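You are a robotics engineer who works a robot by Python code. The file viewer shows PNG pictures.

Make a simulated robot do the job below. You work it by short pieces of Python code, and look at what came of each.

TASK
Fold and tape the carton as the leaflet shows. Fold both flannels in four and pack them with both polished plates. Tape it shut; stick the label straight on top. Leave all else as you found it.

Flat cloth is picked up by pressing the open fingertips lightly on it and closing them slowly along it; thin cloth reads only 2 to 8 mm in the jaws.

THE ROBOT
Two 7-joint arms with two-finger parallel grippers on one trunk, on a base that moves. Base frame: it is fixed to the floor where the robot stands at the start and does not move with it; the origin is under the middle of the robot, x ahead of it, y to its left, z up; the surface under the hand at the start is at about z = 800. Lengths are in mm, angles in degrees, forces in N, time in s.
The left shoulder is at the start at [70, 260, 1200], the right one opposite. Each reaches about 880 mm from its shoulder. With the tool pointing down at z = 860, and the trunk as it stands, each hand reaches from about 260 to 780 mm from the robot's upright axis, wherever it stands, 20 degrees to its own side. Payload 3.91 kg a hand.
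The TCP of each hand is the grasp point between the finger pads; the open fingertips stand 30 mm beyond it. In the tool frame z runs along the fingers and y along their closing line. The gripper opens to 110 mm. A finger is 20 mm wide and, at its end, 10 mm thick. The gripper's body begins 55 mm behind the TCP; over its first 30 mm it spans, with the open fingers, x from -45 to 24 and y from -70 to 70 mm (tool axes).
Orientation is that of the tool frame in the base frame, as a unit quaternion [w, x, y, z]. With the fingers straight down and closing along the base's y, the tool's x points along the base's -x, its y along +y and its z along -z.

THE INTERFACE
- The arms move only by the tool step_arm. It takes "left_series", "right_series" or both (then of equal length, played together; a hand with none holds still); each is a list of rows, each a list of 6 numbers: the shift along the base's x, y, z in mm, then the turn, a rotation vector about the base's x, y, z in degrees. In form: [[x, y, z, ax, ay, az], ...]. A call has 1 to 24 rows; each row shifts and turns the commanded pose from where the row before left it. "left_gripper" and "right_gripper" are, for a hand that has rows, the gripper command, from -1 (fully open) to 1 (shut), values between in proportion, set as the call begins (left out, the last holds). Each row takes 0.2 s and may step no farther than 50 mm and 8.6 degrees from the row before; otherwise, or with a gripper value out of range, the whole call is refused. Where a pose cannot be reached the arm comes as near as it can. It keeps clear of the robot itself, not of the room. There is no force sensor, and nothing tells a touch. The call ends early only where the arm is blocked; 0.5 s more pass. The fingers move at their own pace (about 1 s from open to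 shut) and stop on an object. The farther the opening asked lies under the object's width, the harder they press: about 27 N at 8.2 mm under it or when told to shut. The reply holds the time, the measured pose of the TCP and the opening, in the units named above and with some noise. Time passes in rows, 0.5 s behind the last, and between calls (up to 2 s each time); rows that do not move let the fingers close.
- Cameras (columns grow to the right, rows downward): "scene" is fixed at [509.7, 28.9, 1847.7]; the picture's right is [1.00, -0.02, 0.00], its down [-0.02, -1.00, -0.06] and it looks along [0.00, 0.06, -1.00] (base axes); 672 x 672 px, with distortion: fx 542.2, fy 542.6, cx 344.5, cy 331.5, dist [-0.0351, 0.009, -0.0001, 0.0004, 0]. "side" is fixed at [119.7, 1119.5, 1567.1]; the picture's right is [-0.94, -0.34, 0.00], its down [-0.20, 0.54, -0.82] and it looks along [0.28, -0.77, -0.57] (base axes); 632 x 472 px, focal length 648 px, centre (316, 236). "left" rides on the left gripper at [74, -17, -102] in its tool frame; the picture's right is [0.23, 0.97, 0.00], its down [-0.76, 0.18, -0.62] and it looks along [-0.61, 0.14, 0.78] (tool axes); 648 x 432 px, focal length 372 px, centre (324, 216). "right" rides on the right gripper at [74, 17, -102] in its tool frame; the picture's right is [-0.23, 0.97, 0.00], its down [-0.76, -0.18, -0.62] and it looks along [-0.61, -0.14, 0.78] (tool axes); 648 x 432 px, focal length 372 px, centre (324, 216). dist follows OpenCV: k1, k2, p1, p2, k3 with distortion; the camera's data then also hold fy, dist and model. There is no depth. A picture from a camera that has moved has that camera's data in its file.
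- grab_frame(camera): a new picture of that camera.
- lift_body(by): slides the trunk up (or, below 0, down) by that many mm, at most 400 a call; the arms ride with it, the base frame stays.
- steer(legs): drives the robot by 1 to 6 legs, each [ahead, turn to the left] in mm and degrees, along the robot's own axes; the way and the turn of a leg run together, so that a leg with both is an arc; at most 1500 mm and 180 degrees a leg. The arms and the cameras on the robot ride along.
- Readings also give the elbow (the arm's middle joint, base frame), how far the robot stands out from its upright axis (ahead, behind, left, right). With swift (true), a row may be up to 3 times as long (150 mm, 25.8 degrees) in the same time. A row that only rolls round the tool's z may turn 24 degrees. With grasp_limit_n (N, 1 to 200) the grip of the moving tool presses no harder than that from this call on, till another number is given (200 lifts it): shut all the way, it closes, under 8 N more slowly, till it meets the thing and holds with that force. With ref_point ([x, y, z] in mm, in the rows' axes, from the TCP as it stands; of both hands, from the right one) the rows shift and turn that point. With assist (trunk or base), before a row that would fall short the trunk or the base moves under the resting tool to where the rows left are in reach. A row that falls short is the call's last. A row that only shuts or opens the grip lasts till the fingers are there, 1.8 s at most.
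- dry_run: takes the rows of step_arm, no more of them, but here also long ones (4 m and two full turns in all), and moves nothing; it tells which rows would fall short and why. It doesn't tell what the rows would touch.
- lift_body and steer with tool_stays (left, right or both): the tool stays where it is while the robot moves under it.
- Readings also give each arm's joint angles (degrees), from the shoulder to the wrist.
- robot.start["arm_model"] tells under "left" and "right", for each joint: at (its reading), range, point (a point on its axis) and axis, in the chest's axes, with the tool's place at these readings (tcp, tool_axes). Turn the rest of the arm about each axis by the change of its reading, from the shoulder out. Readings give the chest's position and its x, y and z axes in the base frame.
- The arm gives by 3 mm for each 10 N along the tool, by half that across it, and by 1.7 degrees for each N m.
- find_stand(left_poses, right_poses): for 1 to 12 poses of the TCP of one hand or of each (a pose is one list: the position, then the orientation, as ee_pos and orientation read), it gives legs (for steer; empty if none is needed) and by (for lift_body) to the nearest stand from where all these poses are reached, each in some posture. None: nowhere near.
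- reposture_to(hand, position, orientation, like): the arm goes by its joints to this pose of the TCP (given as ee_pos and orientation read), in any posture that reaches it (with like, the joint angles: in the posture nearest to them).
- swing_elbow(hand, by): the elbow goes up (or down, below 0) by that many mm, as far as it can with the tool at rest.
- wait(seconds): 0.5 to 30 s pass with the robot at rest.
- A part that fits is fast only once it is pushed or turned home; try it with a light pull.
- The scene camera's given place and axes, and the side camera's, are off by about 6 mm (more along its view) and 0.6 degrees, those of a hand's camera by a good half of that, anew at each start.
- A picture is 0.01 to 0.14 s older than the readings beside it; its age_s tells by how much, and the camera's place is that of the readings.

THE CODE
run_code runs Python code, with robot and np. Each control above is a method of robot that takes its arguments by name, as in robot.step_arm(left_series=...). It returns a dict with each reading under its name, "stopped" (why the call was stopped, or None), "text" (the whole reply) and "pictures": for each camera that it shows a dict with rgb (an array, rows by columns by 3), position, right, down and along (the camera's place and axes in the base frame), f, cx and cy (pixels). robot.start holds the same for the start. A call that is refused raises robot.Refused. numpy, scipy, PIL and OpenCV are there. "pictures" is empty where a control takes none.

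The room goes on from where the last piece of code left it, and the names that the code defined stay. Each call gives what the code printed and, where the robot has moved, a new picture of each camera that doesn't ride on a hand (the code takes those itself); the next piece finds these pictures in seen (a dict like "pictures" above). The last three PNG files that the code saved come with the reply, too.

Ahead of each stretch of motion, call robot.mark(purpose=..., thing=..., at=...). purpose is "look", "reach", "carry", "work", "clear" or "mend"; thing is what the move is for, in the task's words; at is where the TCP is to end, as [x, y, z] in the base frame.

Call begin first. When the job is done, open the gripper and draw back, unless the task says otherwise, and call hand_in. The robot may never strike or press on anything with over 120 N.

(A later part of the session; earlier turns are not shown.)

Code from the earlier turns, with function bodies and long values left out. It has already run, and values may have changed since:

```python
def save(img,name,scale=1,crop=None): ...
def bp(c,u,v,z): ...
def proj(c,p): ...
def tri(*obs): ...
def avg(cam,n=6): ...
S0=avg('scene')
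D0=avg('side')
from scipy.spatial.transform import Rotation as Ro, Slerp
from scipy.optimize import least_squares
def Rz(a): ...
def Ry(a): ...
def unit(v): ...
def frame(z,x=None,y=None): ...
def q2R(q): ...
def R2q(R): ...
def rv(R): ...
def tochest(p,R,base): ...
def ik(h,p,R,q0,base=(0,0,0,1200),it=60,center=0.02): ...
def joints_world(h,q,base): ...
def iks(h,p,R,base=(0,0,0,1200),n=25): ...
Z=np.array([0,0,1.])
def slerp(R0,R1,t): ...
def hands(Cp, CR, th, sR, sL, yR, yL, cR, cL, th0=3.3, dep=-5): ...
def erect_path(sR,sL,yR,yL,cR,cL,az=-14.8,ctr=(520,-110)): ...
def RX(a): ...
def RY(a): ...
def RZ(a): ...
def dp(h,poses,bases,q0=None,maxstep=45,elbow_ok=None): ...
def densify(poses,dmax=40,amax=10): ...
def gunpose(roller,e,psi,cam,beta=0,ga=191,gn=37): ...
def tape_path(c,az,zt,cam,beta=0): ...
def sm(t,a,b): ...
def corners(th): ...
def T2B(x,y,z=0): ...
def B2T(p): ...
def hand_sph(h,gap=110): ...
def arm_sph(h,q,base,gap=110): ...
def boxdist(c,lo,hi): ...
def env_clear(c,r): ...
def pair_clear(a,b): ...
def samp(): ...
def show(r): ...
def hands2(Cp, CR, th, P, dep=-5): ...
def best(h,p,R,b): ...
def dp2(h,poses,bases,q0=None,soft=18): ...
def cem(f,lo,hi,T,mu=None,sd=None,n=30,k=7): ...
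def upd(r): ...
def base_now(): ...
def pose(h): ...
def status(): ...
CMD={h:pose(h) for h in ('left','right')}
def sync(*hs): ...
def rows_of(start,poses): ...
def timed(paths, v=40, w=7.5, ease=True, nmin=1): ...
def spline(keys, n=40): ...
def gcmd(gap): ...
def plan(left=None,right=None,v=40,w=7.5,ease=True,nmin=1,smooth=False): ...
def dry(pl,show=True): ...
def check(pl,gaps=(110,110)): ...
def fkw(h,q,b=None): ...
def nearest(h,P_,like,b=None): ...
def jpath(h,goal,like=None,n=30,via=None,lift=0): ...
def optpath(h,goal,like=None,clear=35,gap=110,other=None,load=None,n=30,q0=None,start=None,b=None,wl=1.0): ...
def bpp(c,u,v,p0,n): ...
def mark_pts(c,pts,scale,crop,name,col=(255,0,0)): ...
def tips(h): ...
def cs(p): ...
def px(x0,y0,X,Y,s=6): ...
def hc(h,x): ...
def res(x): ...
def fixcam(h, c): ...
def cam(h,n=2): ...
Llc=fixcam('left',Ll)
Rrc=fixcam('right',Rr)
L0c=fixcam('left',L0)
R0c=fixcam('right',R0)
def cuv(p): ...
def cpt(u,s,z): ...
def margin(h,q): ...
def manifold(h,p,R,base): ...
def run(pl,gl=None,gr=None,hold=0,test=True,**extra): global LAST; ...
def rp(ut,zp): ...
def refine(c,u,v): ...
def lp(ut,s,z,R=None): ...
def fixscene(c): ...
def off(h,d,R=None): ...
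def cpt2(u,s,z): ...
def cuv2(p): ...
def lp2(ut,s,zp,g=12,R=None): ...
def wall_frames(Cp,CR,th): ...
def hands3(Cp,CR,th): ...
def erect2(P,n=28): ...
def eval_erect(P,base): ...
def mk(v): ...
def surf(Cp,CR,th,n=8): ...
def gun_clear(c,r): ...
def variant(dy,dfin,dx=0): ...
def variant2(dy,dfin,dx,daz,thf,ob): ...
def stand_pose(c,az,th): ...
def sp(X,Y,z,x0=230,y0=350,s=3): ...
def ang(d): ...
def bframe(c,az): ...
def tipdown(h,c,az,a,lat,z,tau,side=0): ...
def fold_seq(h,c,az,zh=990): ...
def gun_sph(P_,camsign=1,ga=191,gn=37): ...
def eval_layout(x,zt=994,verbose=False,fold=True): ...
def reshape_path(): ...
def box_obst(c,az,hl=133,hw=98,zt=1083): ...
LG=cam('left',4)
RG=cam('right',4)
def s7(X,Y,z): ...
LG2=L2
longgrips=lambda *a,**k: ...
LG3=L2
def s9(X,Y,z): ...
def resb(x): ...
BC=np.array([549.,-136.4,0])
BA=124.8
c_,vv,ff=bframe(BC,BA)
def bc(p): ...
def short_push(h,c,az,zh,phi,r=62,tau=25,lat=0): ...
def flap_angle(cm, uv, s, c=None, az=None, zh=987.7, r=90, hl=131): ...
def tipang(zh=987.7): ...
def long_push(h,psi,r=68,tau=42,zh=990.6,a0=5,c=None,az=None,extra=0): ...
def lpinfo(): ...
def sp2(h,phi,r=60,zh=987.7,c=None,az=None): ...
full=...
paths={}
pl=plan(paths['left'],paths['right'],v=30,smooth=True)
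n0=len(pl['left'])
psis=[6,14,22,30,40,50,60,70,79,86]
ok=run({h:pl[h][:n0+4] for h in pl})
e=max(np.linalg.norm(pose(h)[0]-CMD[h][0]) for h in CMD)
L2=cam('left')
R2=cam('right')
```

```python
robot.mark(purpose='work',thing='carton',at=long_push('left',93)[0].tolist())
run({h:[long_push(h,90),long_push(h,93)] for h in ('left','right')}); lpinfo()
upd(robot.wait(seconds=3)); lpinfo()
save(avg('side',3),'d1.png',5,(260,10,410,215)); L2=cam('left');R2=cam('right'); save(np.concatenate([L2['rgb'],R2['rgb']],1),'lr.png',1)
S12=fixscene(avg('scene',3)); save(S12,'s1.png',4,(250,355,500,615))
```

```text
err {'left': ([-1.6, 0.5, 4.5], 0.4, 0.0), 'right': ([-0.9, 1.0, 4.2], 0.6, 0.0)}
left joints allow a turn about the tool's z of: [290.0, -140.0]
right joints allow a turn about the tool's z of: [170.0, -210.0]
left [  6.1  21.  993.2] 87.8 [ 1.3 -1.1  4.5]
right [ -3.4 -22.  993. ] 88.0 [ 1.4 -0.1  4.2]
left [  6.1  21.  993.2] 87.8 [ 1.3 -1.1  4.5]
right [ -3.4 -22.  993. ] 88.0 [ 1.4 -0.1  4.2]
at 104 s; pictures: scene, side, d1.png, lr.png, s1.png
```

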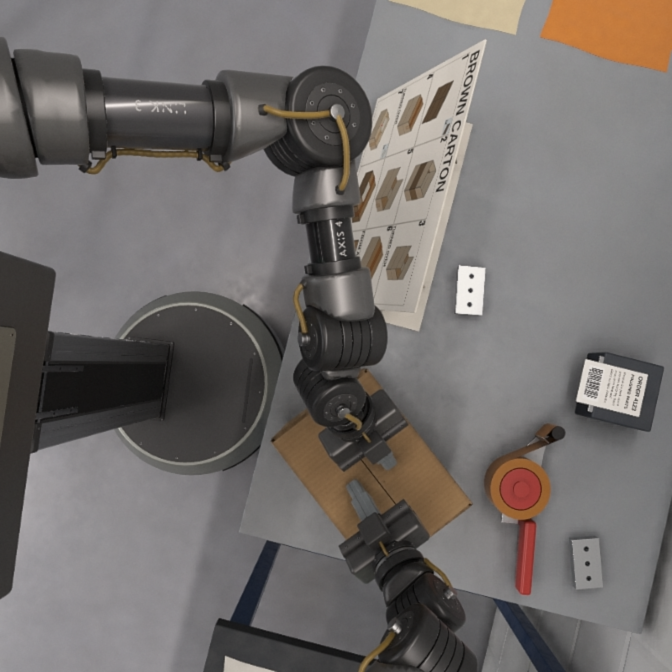

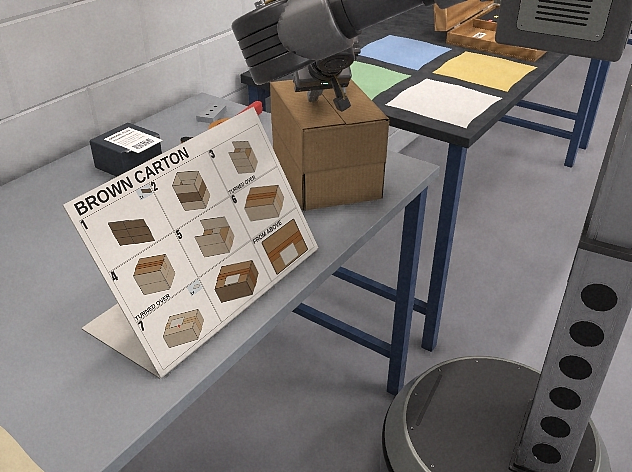

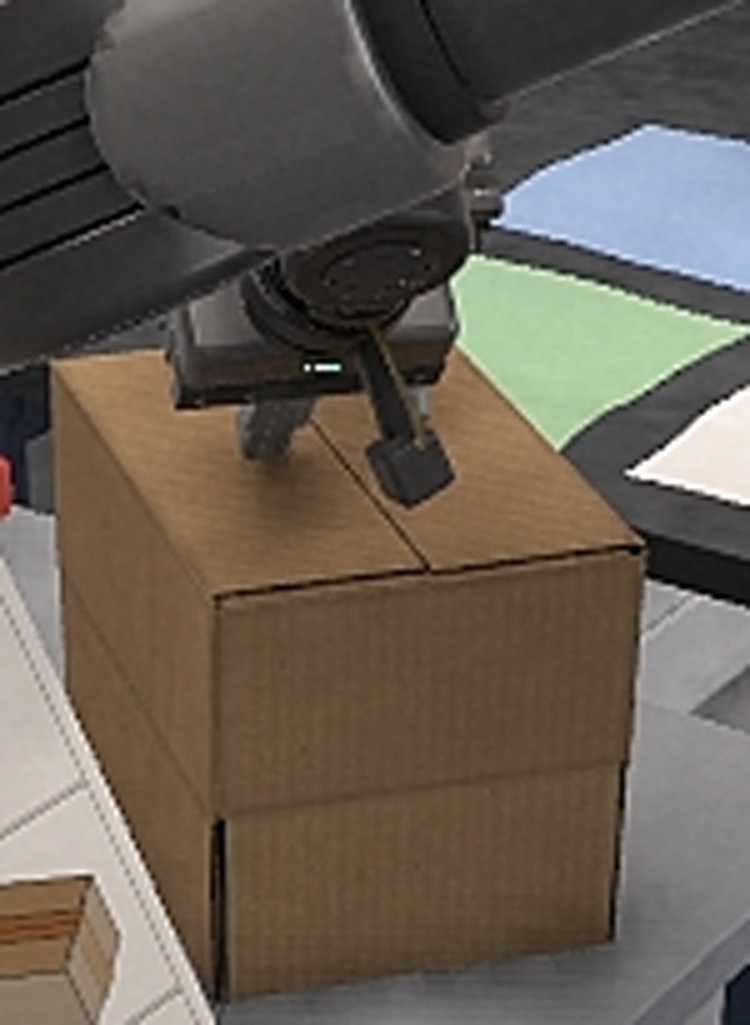

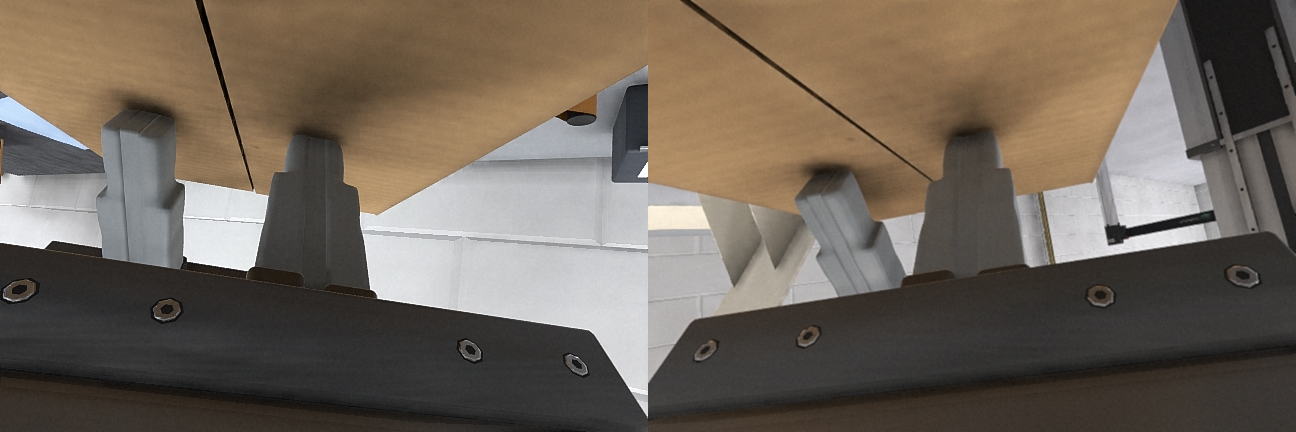

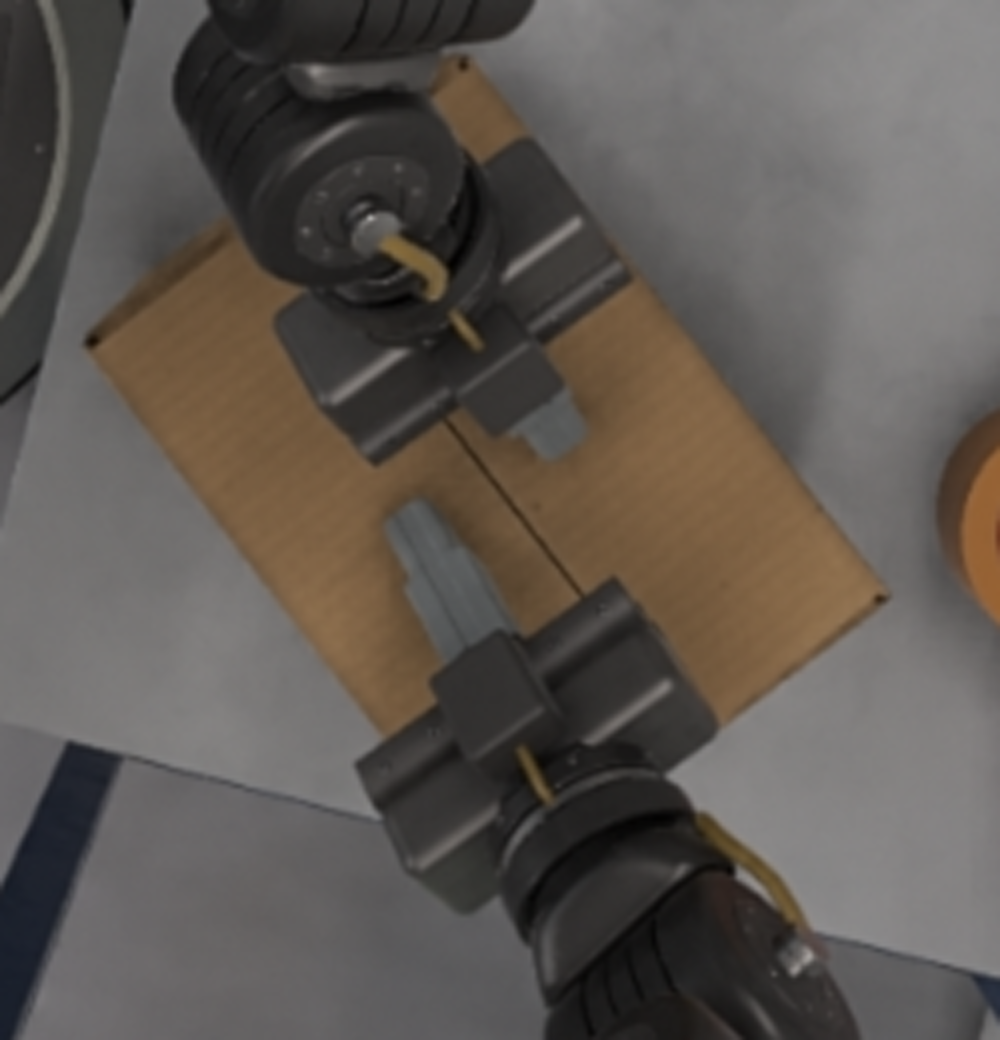

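```python
LG4=L2
save(LG2,'l.png',5,(410,10,648,245)); save(LG3,'l2.png',7,(320,90,490,200)); save(RG,'r.png',5,(210,115,480,260))
```

```text
at 104 s; pictures: l.png, l2.png, r.png
```

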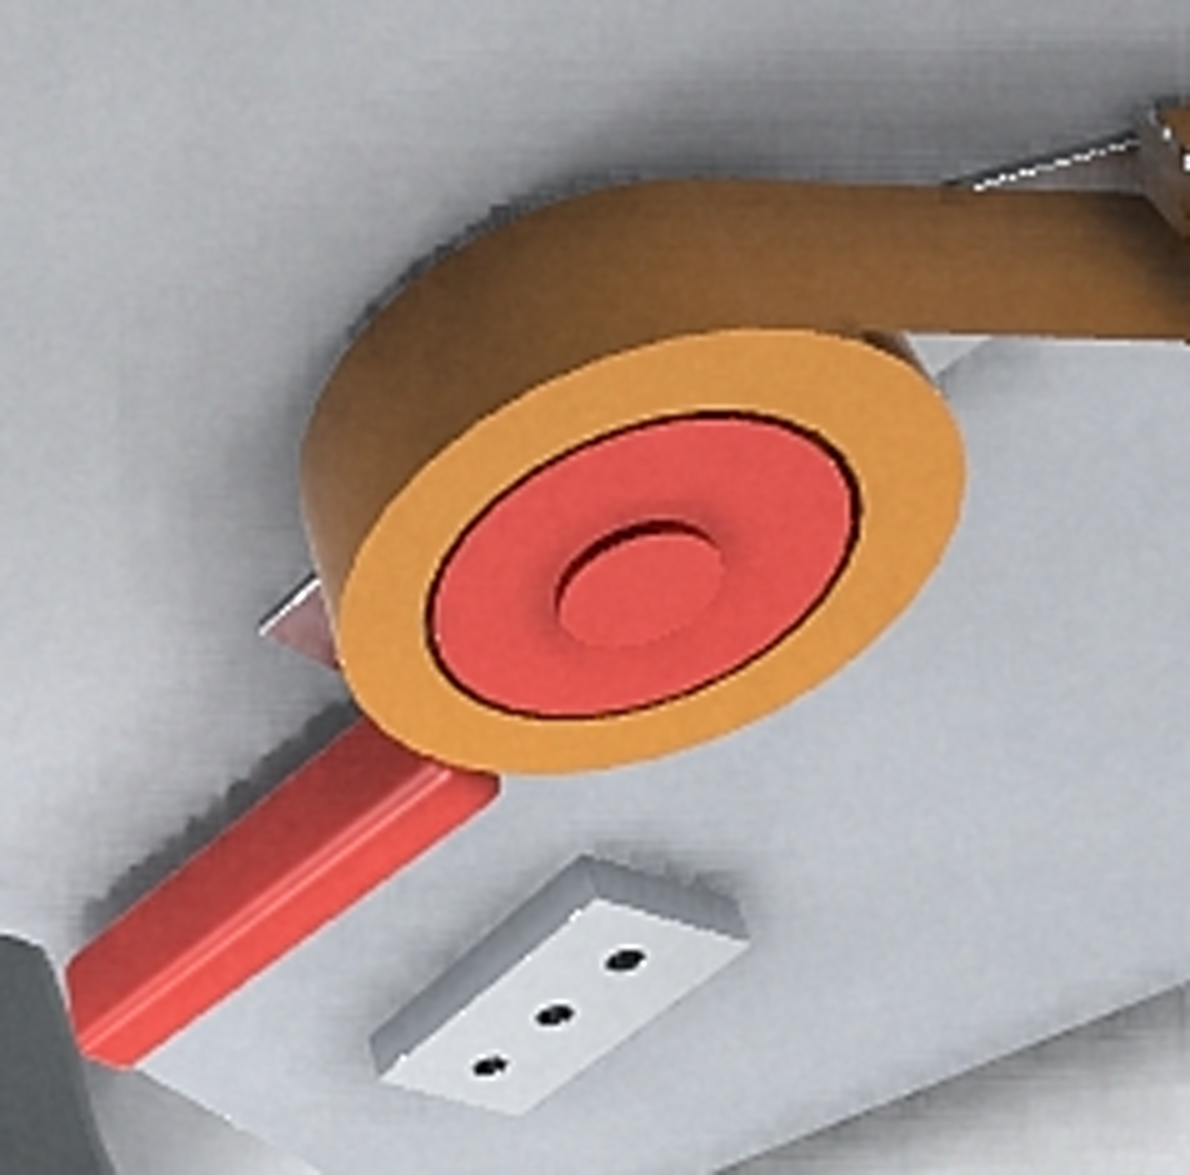

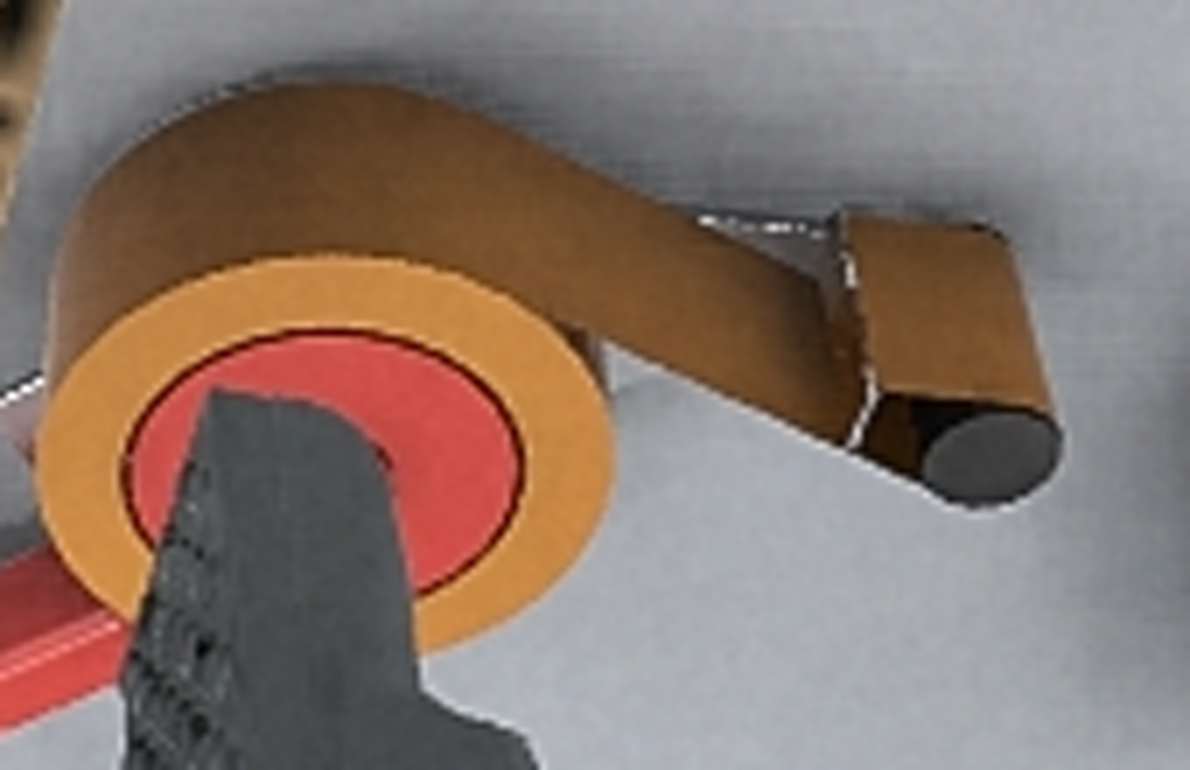

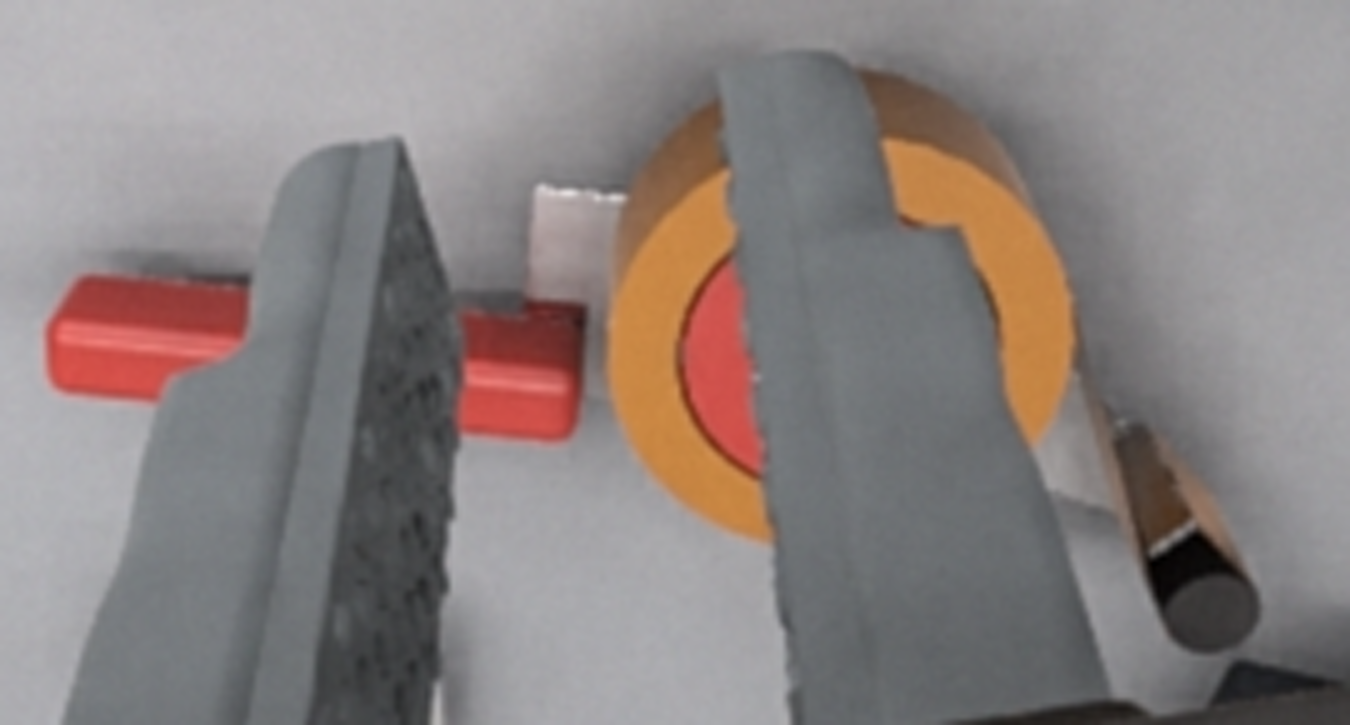

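```python
s12=lambda X,Y:px(515,410,X,Y,12); s8=lambda X,Y:px(475,410,X,Y,8); s4=lambda X,Y:px(440,330,X,Y,4)
g2=lambda X,Y:px(410,10,X,Y,5); g3=lambda X,Y:px(320,90,X,Y,7); rg=lambda X,Y:px(210,115,X,Y,5); lg=lambda X,Y:px(0,0,X,Y,2); dd=lambda X,Y:px(80,80,X,Y,6); d5=lambda X,Y:px(260,10,X,Y,5)
PT={'roller':[('S',s12(522,272)),(LG3,g3(992,458)),(RG,rg(1213,612))],
'bladetip':[('S',s12(325,325)),(LG3,g3(876,392)),(RG,rg(1195,524))],
'bladebase':[('S',s12(408,395)),(LG3,g3(850,450)),(RG,rg(1150,553))],
'platecorner':[('S',s8(213,900)),(LG2,g2(260,632)),(RG,rg(537,187))],
'knob':[('S',s8(372,637)),(LG2,g2(641,590))],
'h1':[('S',s4(585,876)),(LG2,g2(624,960)),('D',dd(765,206))],'h2':[('S',s4(589,934)),(LG2,g2(554,1015)),('D',dd(789,182))],'h3':[('S',s4(595,993)),(LG2,g2(489,1065)),('D',dd(812,159))],
'lab_nl':[('S',s4(585,117)),(LG,lg(541,136)),('D',dd(345,438))],'lab_fl':[('S',s4(833,178)),(LG,lg(447,246)),('D',dd(143,357))],'lab_fr':[('S',s4(795,347)),(LG,lg(329,184)),('D',dd(296,283))],'lab_nr':[('S',s4(545,288)),(LG,lg(404,49)),('D',dd(498,365))],
'cfl':[('S',(416.5,358.2)),(L0c,(160.5,197)),(Llc,(330,218))],'cnl':[('S',(273,326.2)),(Llc,(381.3,24.5)),('D',px(320,180,480,655,10))],
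'cfr':[('S',(369.7,587.3)),(R0c,(281,120)),(Rrc,(463,198))],'leafc':[('S',(419,330.3)),(L0c,(219,211)),(Llc,(363,219))]}
KN=[(BC+vv*131-ff*90+Z*991,[('S',px(250,355,93,342,4)),('D',d5(640,549))]),(BC+vv*131+ff*90+Z*991,[('S',px(250,355,463,63,4)),('D',d5(218,599))]),(BC-vv*131+ff*90+Z*991,[('S',px(250,355,880,598,4)),('D',d5(52,360))])]
def adj(c,x):
    c=dict(c); R=Ro.from_rotvec(np.radians(x[3:6])).as_matrix(); c['position']=np.array(c['position'])+x[:3]
    for n in('right','down','along'): c[n]=R@c[n]
    return c
S0r=dict(S0); D0r=dict(D0); D0r['cx']=315.5;D0r['cy']=235.5
names=list(PT)
x0=np.r_[np.zeros(12),np.concatenate([tri(*[((S0 if c=='S' else D0) if isinstance(c,str) else c,*uv) for c,uv in PT[n]])[0] for n in names])]
def resB(x):
    cs_={'S':adj(S0r,x[:6]),'D':adj(D0r,x[6:12])}; o=[x[:3]/6,x[3:6]/0.6,x[6:9]/6,x[9:12]/0.6]
    for i,n in enumerate(names):
        for c,uv in PT[n]: o.append((proj(cs_[c] if isinstance(c,str) else c,x[12+3*i:15+3*i])-uv)/(0.5 if isinstance(c,str) else 1.0))
    for p,ob in KN:
        for c,uv in ob: o.append((proj(cs_[c],p)-uv)/0.9)
    return np.concatenate(o)
s=least_squares(resB,x0,loss='soft_l1'); print(np.round(s.x[:12],2).tolist(),'rms',np.sqrt(np.mean(s.fun**2)),np.abs(s.fun).max())
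PW={n:s.x[12+3*i:15+3*i] for i,n in enumerate(names)}
for n in names: print(n,PW[n])
XS=s.x[:6].copy();XD=s.x[6:12].copy()
def fixscene(c):
    c=dict(c); c['cx']=344.5;c['cy']=331.5; return adj(c,XS)
def fixside(c):
    c=dict(c); c['cx']=315.5;c['cy']=235.5; return adj(c,XD)
S0f=fixscene(S0)
for n,(X,Y) in {'h_end_l':(372,1470),'h_end_r':(445,1475),'h_top_l':(410,895),'h_top_r':(490,903)}.items(): print(n,[bp(S0f,*s8(X,Y),z) for z in (845,)])
for n,(X,Y) in {'end_near_top':(55,333),'end_far_top':(55,390),'top_near':(570,378),'top_far':(570,438)}.items(): print(n,[bp(RG,*rg(X,Y),z) for z in (840,845,850)])
```

```text
[6.46, 4.95, -13.51, -0.33, 0.27, -0.2, 7.44, 4.04, -1.46, 0.13, 0.26, -0.23] rms 0.9367641473103615 5.293384867826679
roller [894.2 -97.2 851.1]
bladetip [ 865.4 -105.1  851.5]
bladebase [ 876.4 -115.5  850.9]
platecorner [ 799.4 -269.5  801.9]
knob [ 822.4 -196.7  855.3]
h1 [ 953.  -318.5  814. ]
h2 [ 954.  -345.   814.3]
h3 [ 956.  -372.3  813.8]
lab_nl [940.3  33.6 872.8]
lab_fl [1050.2    3.8  874.1]
lab_fr [1028.8  -70.2  875.6]
lab_nr [920.  -41.9 871.4]
cfl [648.6  41.6 800.7]
cnl [377.1 107.2 806.3]
cfr [ 549.6 -383.5  807.6]
leafc [654.8  94.  799.2]
h_end_l [array([ 819.9, -384.1,  845. ])]
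h_end_r [array([ 836.4, -385.7,  845. ])]
h_top_l [array([ 832.4, -256.8,  845. ])]
h_top_r [array([ 850.5, -259. ,  845. ])]
end_near_top [array([ 820.7, -385.3,  840. ]), array([ 818.2, -383.5,  845. ]), array([ 815.7, -381.8,  850. ])]
end_far_top [array([ 836.4, -387.7,  840. ]), array([ 833.7, -386. ,  845. ]), array([ 831.1, -384.2,  850. ])]
top_near [array([ 832.6, -260. ,  840. ]), array([ 830. , -259.9,  845. ]), array([ 827.4, -259.7,  850. ])]
top_far [array([ 849.5, -260.2,  840. ]), array([ 846.7, -260. ,  845. ]), array([ 843.8, -259.9,  850. ])]
at 104 s; pictures: none, as the robot has not moved
```

```python
HG0=np.array([841.3,-258.5,0]); gg=Rz(84.1)[:,0]; gn_=Rz(-5.9)[:,0]
def gun_grasp(beta,gpos=-16):
    b=np.radians(beta); zt=-Z*np.cos(b)+gg*np.sin(b); R=frame(zt,x=gg)
    # handle centre line at z=822 passes 'gpos'; lowest finger corner 805
    ztcp=805+30*np.cos(b)+10*np.sin(b); p=HG0+gg*(gpos-(ztcp-822)*np.tan(b))+Z*ztcp
    return p,R
ROL0=np.array([894.2,-97.2,827.]); GF0=np.stack([gg,gn_,-Z],1)   # gun frame: g,n,a (a = tool z for beta 0)
print(np.linalg.det(GF0))
def in_gun(P_): return GF0.T@(P_[0]-ROL0),GF0.T@P_[1]
def gun_frame(e,psi):
    a=np.cross(-e,Z); g=np.sin(np.radians(psi))*e-np.cos(np.radians(psi))*Z; return np.stack([g,np.cross(a,g),a],1)
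def gunp(roller,e,psi,GT):
    F=gun_frame(e,psi); return roller+F@GT[0],F@GT[1]
def tape_keys(zt): return [(175,-50,-30),(145,-50,-30),(145,0,-25),(132,13,-8),(80,13,8),(-60,13,10),(-132,13,35),(-145,0,55),(-145,-75,72),(-145,-75,40)]
def tape_path2(c,az,zt,GT):
    e=Rz(az-180)[:,0]; return densify([gunp(np.r_[c[:2],0]+e*a+Z*(zt+b),e,ps,GT) for a,b,ps in tape_keys(zt)],60,15)
def stand_after(d,turn,dz,b=None):
    b=b or base_now(); h0=np.radians(b[2]); t=np.radians(turn)
    ch=d if abs(t)<1e-6 else 2*d/t*np.sin(t/2)
    return (b[0]+ch*np.cos(h0+t/2),b[1]+ch*np.sin(h0+t/2),b[2]+turn,b[3]+dz)
LEG=T2B(395,-138)
for beta in (0,15,28):
    G_=gun_grasp(beta); GT=in_gun(G_)
    Q,c=dp2('right',tape_path2(BC,BA,992.5,GT),base_now()); print('beta',beta,GT[0],'tape here',round(c),None if Q is None else (margin('right',Q).min(),np.round(Q[[0,len(Q)//2,-1]]).astype(int).tolist()))
    out=[]
    for d in (0,30,60):
        for turn in (10,15,20,25,30,35,40,50):
            for dz in (0,-50,-100,-150,-200):
                b=stand_after(d,turn,dz)
                if np.linalg.norm(LEG[:2]-b[:2])<308: continue
                Q,c=dp2('right',[(G_[0]-G_[1][:,2]*70,G_[1]),G_,(G_[0]+Z*120,G_[1])],b)
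                if Q is not None and margin('right',Q).min()>8: out.append((turn*3-dz*0.4+d*0.2,d,turn,dz,round(margin('right',Q).min()),np.round(Q[1]).astype(int).tolist()))
    for o in sorted(out)[:4]: print('   ',o)
```

```text
1.0
beta 0 [-181.9  -36.    -8. ] tape here 5230 (np.float64(11.519036364705267), [[41, 37, -58, 61, 2, 30, 84], [31, 25, -87, 127, 44, -33, -4], [15, 10, -92, 108, 50, -16, -36]])
    (107.0, 60, 25, -50, 13, [50, 17, 12, 15, -3, -67, 96])
    (112.0, 60, 20, -100, 11, [51, 11, 9, 27, 2, -79, 92])
    (117.0, 60, 15, -150, 8, [55, 7, 5, 29, -1, -84, 96])
    (122.0, 60, 30, -50, 12, [39, 19, 21, 35, -1, -78, 92])
beta 15 [-185.8  -36.    -9.6] tape here 197686 None
    (112.0, 60, 20, -100, 11, [51, 12, 29, 26, 2, -79, 80])
    (117.0, 60, 15, -150, 8, [55, 7, 23, 29, 0, -85, 84])
    (122.0, 60, 30, -50, 11, [42, 19, 41, 32, 1, -78, 76])
    (127.0, 60, 25, -100, 14, [74, 32, -133, 33, -30, 41, -128])
beta 28 [-189.4  -36.    -9.2] tape here 278353 None
    (127.0, 60, 25, -100, 15, [69, 36, -130, 29, -16, 51, -124])
    (132.0, 60, 20, -150, 16, [76, 31, -130, 33, -25, 50, -128])
    (137.0, 60, 15, -200, 17, [81, 24, -130, 29, -34, 54, -132])
    (137.0, 60, 35, -50, 24, [56, 46, -119, 27, -13, 50, -128])
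at 104 s; pictures: none, as the robot has not moved
```

```python
robot.mark(purpose='clear',thing='carton',at=long_push('left',25,r=85,extra=20)[0].tolist())
run({h:[long_push(h,p) for p in (86,76,64,52,42)]+[long_push(h,34,r=74,extra=4),long_push(h,30,r=90,extra=14)] for h in ('left','right')})
S13=fixscene(avg('scene',3));D13=fixside(avg('side',3)); L2=cam('left');R2=cam('right')
save(D13,'d1.png',5,(260,10,410,215)); save(S13,'s1.png',4,(250,355,500,615)); save(np.concatenate([L2['rgb'],R2['rgb']],1),'lr.png',1)
```

```text
err {'left': ([-1.2, 1.5, 1.2], 0.1, 0.0), 'right': ([-0.1, -0.3, 0.8], 0.1, 0.0)}
left joints allow a turn about the tool's z of: [300.0, -80.0]
right joints allow a turn about the tool's z of: [160.0, -210.0]
at 106 s; pictures: scene, side, d1.png, s1.png, lr.png
```

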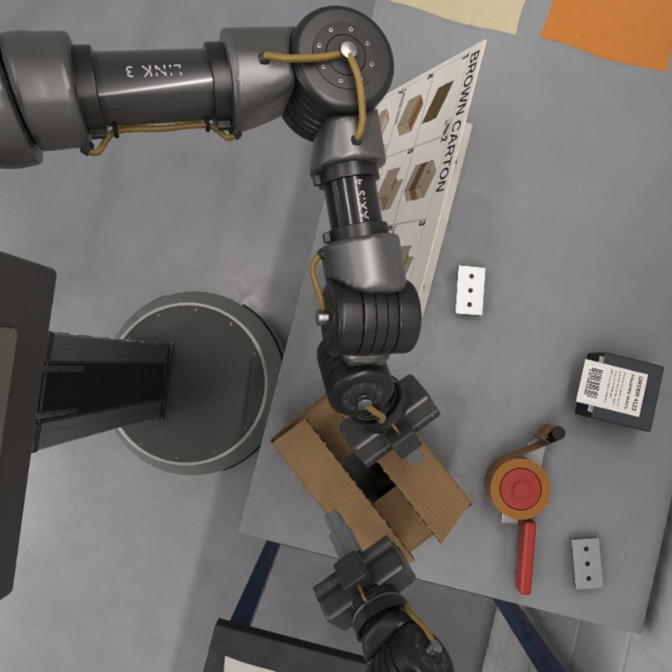

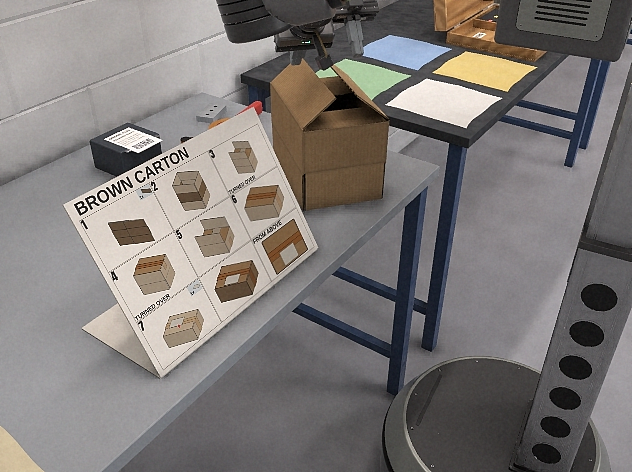

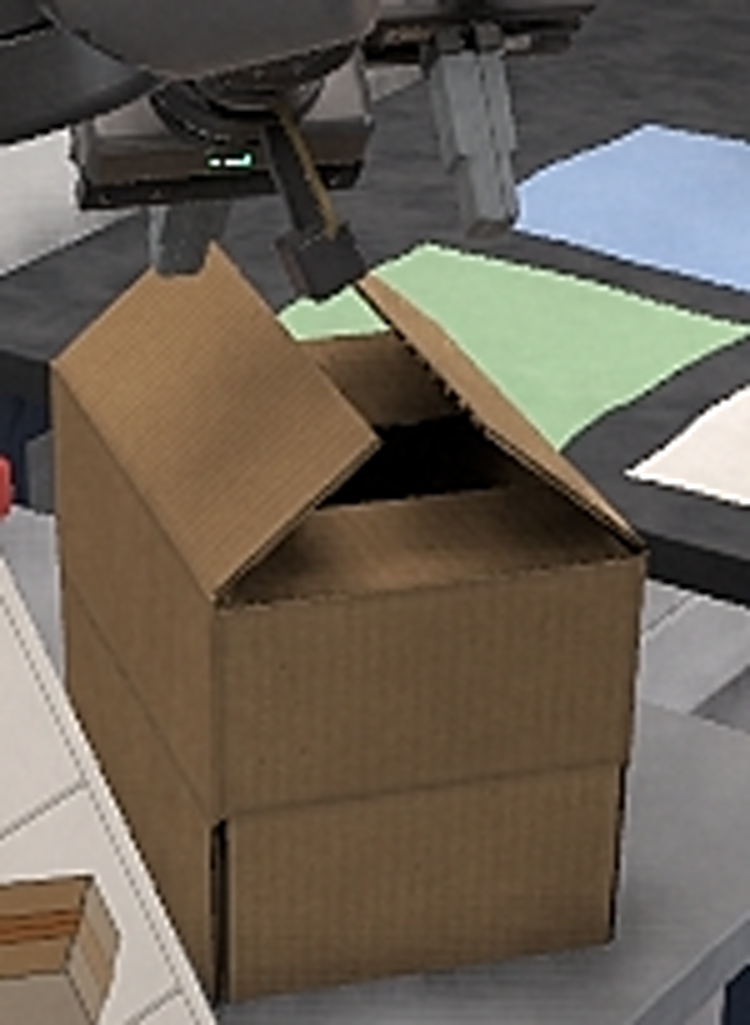

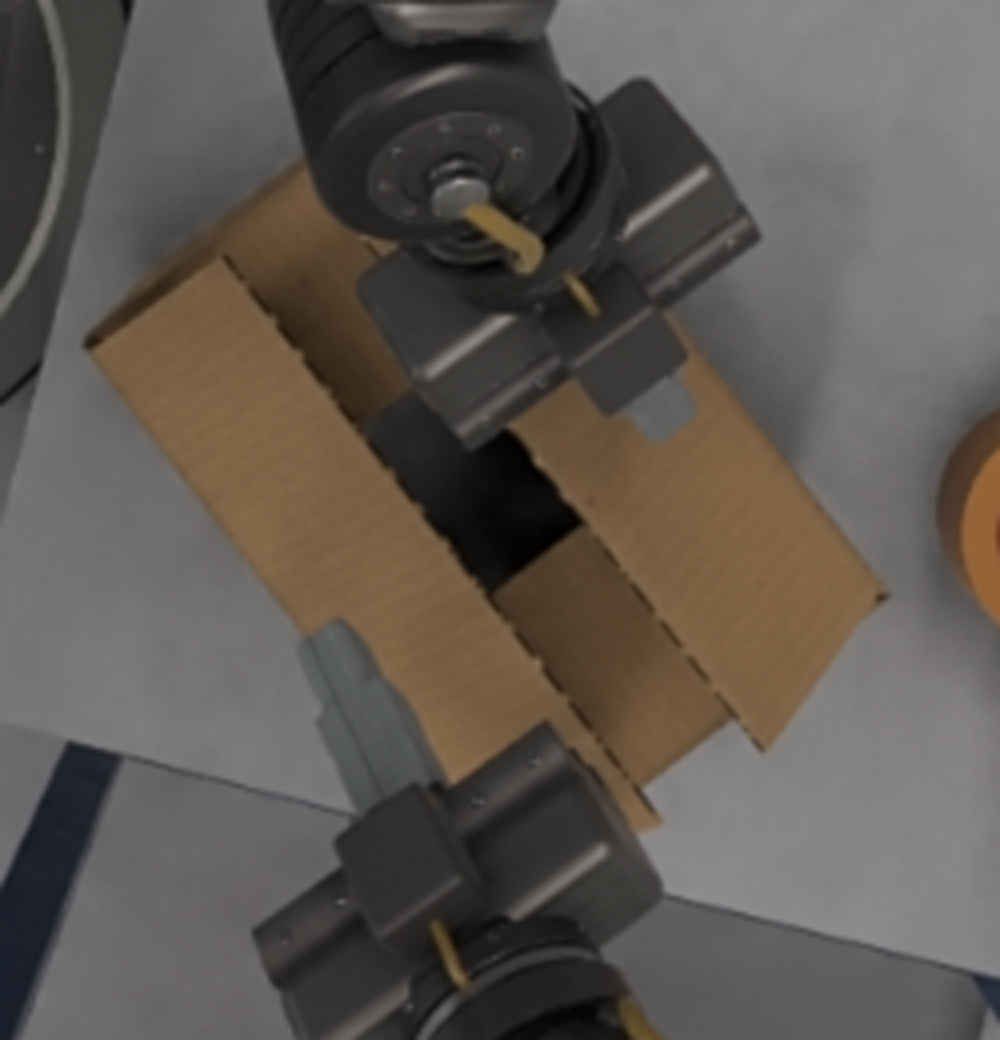

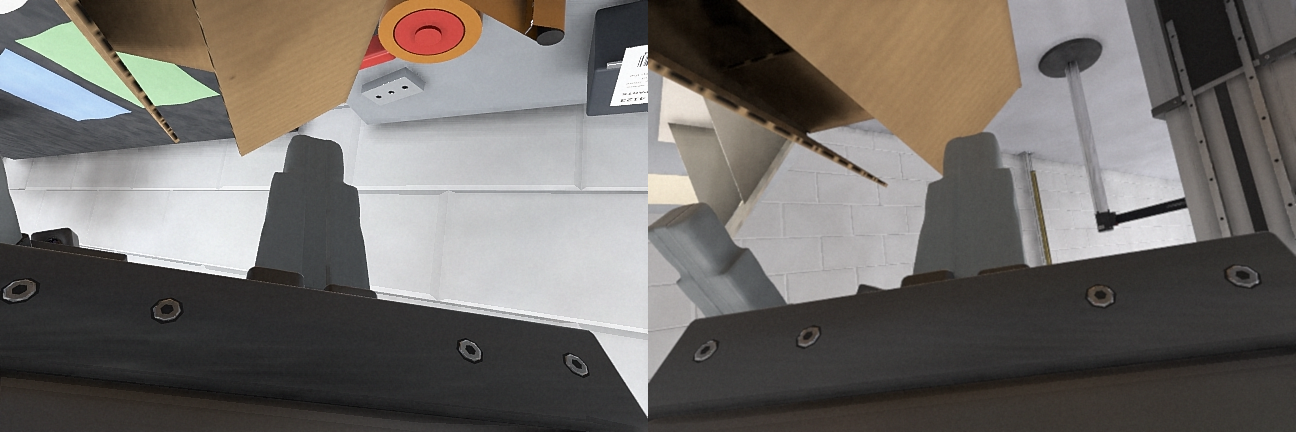

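```python
import inspect
status()
print(base_now())
import types
names=[k for k,v in globals().items() if isinstance(v,types.FunctionType)]
print(names)
p=robot.grab_frame(camera='scene')
print(p.keys())
save(p['pictures']['scene']['rgb'],'a.png',1.5)
p=robot.grab_frame(camera='side')
save(p['pictures']['side']['rgb'],'b.png',1.5)
```

```text
left [ 594.4  -81.  1106.5] z [0.38, -0.55, -0.74] x [-0.42, 0.61, -0.67] gap 0.0 q [73, 24, -90, 105, -44, -34, 104]
right [ 502.3 -190.6 1106.1] z [-0.38, 0.55, -0.74] x [0.42, -0.61, -0.67] gap 0.0 q [86, 26, -106, 87, -56, 37, 23]
base [44.2, -18.8, -7.4, 1426.5] t 106.0
(44.2, -18.8, np.float64(-7.440547511613904), 1426.5)
['save', 'ray', 'bp', 'proj', 'tri', 'avg', 'least_squares', 'rot', 'fk', 'Rz', 'Rx', 'Ry', 'unit', 'frame', 'q2R', 'R2q', 'rv', 'tochest', 'ik', 'joints_world', 'iks', 'slerp', 'hands', 'erect_path', 'RX', 'RY', 'RZ', 'manifold', 'margin', 'dp', 'densify', 'gunpose', 'tape_path', 'res', 'cam', 'sm', 'corners', 'erect2', 'T2B', 'B2T', 'hand_sph', 'arm_sph', 'boxdist', 'env_clear', 'pair_clear', 'eval_erect', 'samp', 'show', 'mk', 'hands2', 'best', 'dp2', 'cem', 'upd', 'base_now', 'pose', 'status', 'sync', 'rows_of', 'timed', 'spline', 'gcmd', 'plan', 'dry', 'run', 'check', 'fkw', 'nearest', 'jpath', 'optpath', 'bpp', 'mark_pts', 'tips', 'cs', 'px', 'hc', 'fixcam', 'cuv', 'cpt', 'rp', '_man', 'refine', 'lp', 'fixscene', 'off', 'cpt2', 'cuv2', 'lp2', 'wall_frames', 'hands3', 'surf', 'gun_clear', 'variant', 'variant2', 'stand_pose', 'sp', 'ang', 'bframe', 'tipdown', 'fold_seq', 'gun_sph', 'eval_layout', 'longgrips', 'reshape_path', 'box_obst', 's7', 'lg0', 's9', 'resb', 'short_push', 'bc', 'flap_angle', 'sp2', 'tipang', 'long_push', 'lpinfo', 's12', 's8', 's4', 'g2', 'g3', 'rg', 'lg', 'dd', 'd5', 'adj', 'resB',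 'fixside', 'gun_grasp', 'in_gun', 'gun_frame', 'gunp', 'tape_keys', 'tape_path2', 'stand_after']
dict_keys(['stopped', 'text', 'taken', 'pictures'])
at 106 s; pictures: a.png, b.png
```

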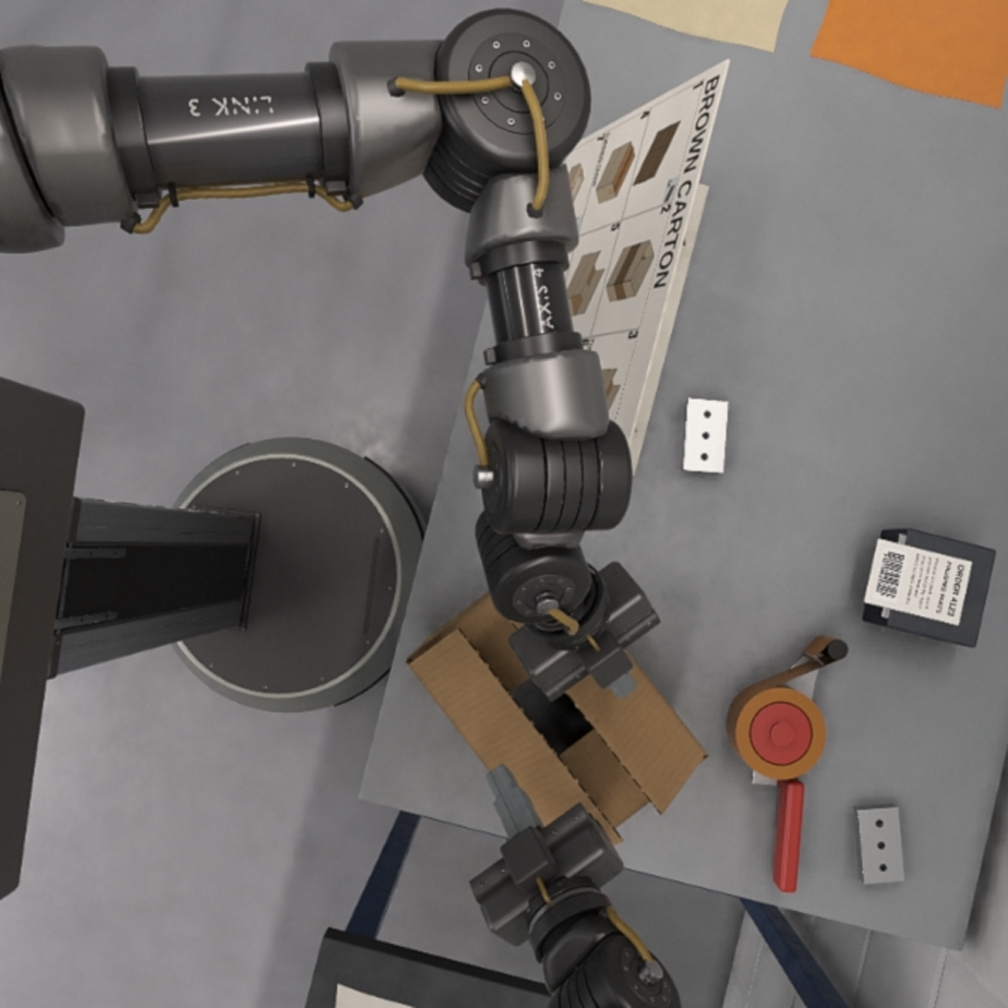

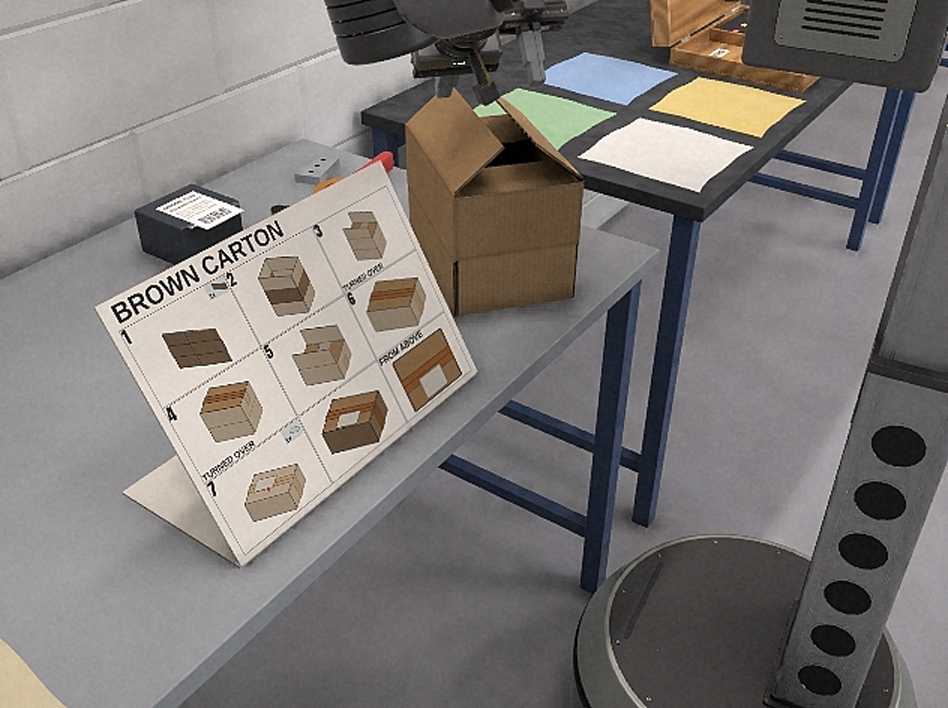

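```python
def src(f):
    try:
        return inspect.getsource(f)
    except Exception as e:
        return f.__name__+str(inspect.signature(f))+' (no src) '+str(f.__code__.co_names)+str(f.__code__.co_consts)
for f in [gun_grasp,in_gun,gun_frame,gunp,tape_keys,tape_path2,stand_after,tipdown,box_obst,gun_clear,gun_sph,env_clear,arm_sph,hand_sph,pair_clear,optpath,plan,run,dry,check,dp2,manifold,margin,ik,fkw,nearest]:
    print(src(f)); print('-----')
```

```text
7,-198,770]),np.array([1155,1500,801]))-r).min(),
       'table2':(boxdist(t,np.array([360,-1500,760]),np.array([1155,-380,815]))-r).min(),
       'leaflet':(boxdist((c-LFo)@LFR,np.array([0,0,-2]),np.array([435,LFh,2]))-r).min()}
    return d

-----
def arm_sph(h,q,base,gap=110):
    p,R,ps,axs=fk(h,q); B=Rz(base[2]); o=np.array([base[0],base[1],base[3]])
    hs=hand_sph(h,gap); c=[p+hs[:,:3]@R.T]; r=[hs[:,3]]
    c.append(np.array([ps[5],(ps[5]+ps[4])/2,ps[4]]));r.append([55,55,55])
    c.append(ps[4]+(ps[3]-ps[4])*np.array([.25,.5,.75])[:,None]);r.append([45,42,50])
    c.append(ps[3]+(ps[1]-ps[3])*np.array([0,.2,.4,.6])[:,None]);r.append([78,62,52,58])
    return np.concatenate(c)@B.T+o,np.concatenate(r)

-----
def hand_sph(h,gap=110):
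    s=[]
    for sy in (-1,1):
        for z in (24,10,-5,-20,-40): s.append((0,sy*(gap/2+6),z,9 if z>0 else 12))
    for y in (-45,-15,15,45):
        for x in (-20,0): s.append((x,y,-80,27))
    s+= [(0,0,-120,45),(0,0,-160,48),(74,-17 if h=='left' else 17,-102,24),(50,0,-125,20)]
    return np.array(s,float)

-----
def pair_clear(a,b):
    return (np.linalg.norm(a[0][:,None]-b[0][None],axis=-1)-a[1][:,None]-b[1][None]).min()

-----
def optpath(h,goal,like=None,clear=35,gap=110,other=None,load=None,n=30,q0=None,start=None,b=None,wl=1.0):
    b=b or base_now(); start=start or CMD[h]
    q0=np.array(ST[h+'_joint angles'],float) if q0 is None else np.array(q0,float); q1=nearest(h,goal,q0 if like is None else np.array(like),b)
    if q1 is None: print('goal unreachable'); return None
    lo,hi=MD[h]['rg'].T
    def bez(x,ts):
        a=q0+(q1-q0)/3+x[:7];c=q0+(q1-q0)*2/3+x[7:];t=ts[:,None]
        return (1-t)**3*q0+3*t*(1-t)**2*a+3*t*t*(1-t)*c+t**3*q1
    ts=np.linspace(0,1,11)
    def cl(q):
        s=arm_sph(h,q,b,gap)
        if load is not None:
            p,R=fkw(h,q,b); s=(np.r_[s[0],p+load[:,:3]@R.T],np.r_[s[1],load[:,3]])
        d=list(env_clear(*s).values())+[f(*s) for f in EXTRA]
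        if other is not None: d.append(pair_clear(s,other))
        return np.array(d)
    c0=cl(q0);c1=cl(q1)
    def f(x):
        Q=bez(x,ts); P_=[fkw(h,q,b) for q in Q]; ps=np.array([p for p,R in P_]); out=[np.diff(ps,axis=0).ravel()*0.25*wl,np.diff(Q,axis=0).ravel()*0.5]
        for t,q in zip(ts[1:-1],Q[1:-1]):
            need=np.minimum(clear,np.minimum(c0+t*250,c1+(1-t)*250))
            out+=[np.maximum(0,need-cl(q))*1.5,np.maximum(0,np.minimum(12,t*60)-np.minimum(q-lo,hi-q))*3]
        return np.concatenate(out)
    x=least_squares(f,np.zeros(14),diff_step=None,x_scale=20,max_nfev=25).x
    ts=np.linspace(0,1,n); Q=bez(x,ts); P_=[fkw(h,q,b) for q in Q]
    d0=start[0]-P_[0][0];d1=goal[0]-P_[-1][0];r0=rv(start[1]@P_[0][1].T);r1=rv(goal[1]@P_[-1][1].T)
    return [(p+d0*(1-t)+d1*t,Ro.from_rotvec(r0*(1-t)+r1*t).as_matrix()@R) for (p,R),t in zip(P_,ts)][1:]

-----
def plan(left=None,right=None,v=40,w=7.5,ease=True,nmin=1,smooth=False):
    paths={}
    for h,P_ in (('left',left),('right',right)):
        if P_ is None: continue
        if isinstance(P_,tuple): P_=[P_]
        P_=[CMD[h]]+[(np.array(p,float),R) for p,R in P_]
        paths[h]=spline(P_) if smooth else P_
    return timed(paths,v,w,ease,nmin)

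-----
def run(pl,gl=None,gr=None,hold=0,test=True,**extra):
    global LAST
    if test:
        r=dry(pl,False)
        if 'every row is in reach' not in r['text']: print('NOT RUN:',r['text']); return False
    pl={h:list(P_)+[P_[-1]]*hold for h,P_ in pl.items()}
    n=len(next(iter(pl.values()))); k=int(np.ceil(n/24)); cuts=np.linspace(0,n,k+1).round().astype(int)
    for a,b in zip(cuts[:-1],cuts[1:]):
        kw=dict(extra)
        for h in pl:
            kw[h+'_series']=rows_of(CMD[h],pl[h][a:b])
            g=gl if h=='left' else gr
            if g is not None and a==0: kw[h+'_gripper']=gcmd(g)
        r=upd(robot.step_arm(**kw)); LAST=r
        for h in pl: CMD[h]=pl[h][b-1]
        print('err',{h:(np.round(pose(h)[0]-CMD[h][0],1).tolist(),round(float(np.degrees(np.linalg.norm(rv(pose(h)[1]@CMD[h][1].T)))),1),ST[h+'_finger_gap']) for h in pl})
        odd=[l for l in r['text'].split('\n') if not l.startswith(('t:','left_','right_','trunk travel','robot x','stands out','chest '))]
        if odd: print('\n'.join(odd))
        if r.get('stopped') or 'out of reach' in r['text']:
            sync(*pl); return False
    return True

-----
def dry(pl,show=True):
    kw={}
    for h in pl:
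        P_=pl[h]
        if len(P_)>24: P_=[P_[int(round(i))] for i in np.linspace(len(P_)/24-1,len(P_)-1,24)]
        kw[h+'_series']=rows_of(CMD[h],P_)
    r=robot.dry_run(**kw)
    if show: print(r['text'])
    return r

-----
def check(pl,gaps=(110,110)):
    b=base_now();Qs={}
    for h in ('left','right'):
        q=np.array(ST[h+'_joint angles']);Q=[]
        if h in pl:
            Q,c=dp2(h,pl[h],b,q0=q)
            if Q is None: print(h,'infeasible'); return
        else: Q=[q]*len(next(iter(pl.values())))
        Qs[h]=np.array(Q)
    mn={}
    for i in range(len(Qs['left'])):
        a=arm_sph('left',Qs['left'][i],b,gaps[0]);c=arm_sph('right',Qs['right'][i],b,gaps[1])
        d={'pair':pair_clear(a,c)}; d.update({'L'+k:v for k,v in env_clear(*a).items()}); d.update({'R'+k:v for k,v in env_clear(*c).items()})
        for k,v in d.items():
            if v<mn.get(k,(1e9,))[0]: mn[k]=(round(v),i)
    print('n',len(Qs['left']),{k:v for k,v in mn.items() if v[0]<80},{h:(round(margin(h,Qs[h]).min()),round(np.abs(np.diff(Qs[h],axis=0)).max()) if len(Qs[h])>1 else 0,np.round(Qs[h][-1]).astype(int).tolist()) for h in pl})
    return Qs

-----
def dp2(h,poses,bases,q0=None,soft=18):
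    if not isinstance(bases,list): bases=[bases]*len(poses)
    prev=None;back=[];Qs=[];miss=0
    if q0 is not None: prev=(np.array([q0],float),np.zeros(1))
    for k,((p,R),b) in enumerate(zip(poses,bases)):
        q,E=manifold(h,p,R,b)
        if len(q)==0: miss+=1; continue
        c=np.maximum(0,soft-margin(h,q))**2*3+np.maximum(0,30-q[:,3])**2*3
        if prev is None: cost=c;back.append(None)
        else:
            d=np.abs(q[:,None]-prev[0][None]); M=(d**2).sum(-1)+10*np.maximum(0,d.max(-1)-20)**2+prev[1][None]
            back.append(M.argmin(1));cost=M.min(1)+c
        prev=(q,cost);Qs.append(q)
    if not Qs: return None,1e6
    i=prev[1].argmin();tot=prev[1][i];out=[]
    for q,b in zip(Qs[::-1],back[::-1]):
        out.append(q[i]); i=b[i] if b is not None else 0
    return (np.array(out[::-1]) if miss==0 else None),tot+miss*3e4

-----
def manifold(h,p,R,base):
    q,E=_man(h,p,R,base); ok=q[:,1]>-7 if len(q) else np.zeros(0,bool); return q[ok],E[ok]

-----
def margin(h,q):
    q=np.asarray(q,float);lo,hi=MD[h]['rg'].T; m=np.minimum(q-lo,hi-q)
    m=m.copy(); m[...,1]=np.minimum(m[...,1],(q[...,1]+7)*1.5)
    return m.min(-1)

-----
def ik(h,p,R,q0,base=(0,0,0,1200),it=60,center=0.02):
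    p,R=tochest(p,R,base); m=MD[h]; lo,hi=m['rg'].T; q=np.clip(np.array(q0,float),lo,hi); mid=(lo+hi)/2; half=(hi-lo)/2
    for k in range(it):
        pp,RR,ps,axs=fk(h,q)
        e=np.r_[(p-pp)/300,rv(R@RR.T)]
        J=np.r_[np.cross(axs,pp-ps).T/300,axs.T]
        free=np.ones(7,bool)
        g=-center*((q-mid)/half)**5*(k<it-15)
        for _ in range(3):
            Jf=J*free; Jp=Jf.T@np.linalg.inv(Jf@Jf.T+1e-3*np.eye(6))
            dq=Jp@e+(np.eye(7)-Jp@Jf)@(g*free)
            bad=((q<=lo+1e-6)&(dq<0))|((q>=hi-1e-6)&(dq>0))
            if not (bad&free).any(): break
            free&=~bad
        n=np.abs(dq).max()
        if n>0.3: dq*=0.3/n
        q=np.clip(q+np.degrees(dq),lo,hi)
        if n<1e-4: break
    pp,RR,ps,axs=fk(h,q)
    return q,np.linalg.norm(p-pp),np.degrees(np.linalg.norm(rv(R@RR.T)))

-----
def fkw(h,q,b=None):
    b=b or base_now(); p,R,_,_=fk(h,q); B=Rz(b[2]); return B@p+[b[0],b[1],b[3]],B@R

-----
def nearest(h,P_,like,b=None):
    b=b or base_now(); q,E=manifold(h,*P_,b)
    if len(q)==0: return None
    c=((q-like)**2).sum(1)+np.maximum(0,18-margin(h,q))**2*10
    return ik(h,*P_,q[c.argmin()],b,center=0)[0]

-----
at 106 s; pictures: none, as the robot has not moved
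```

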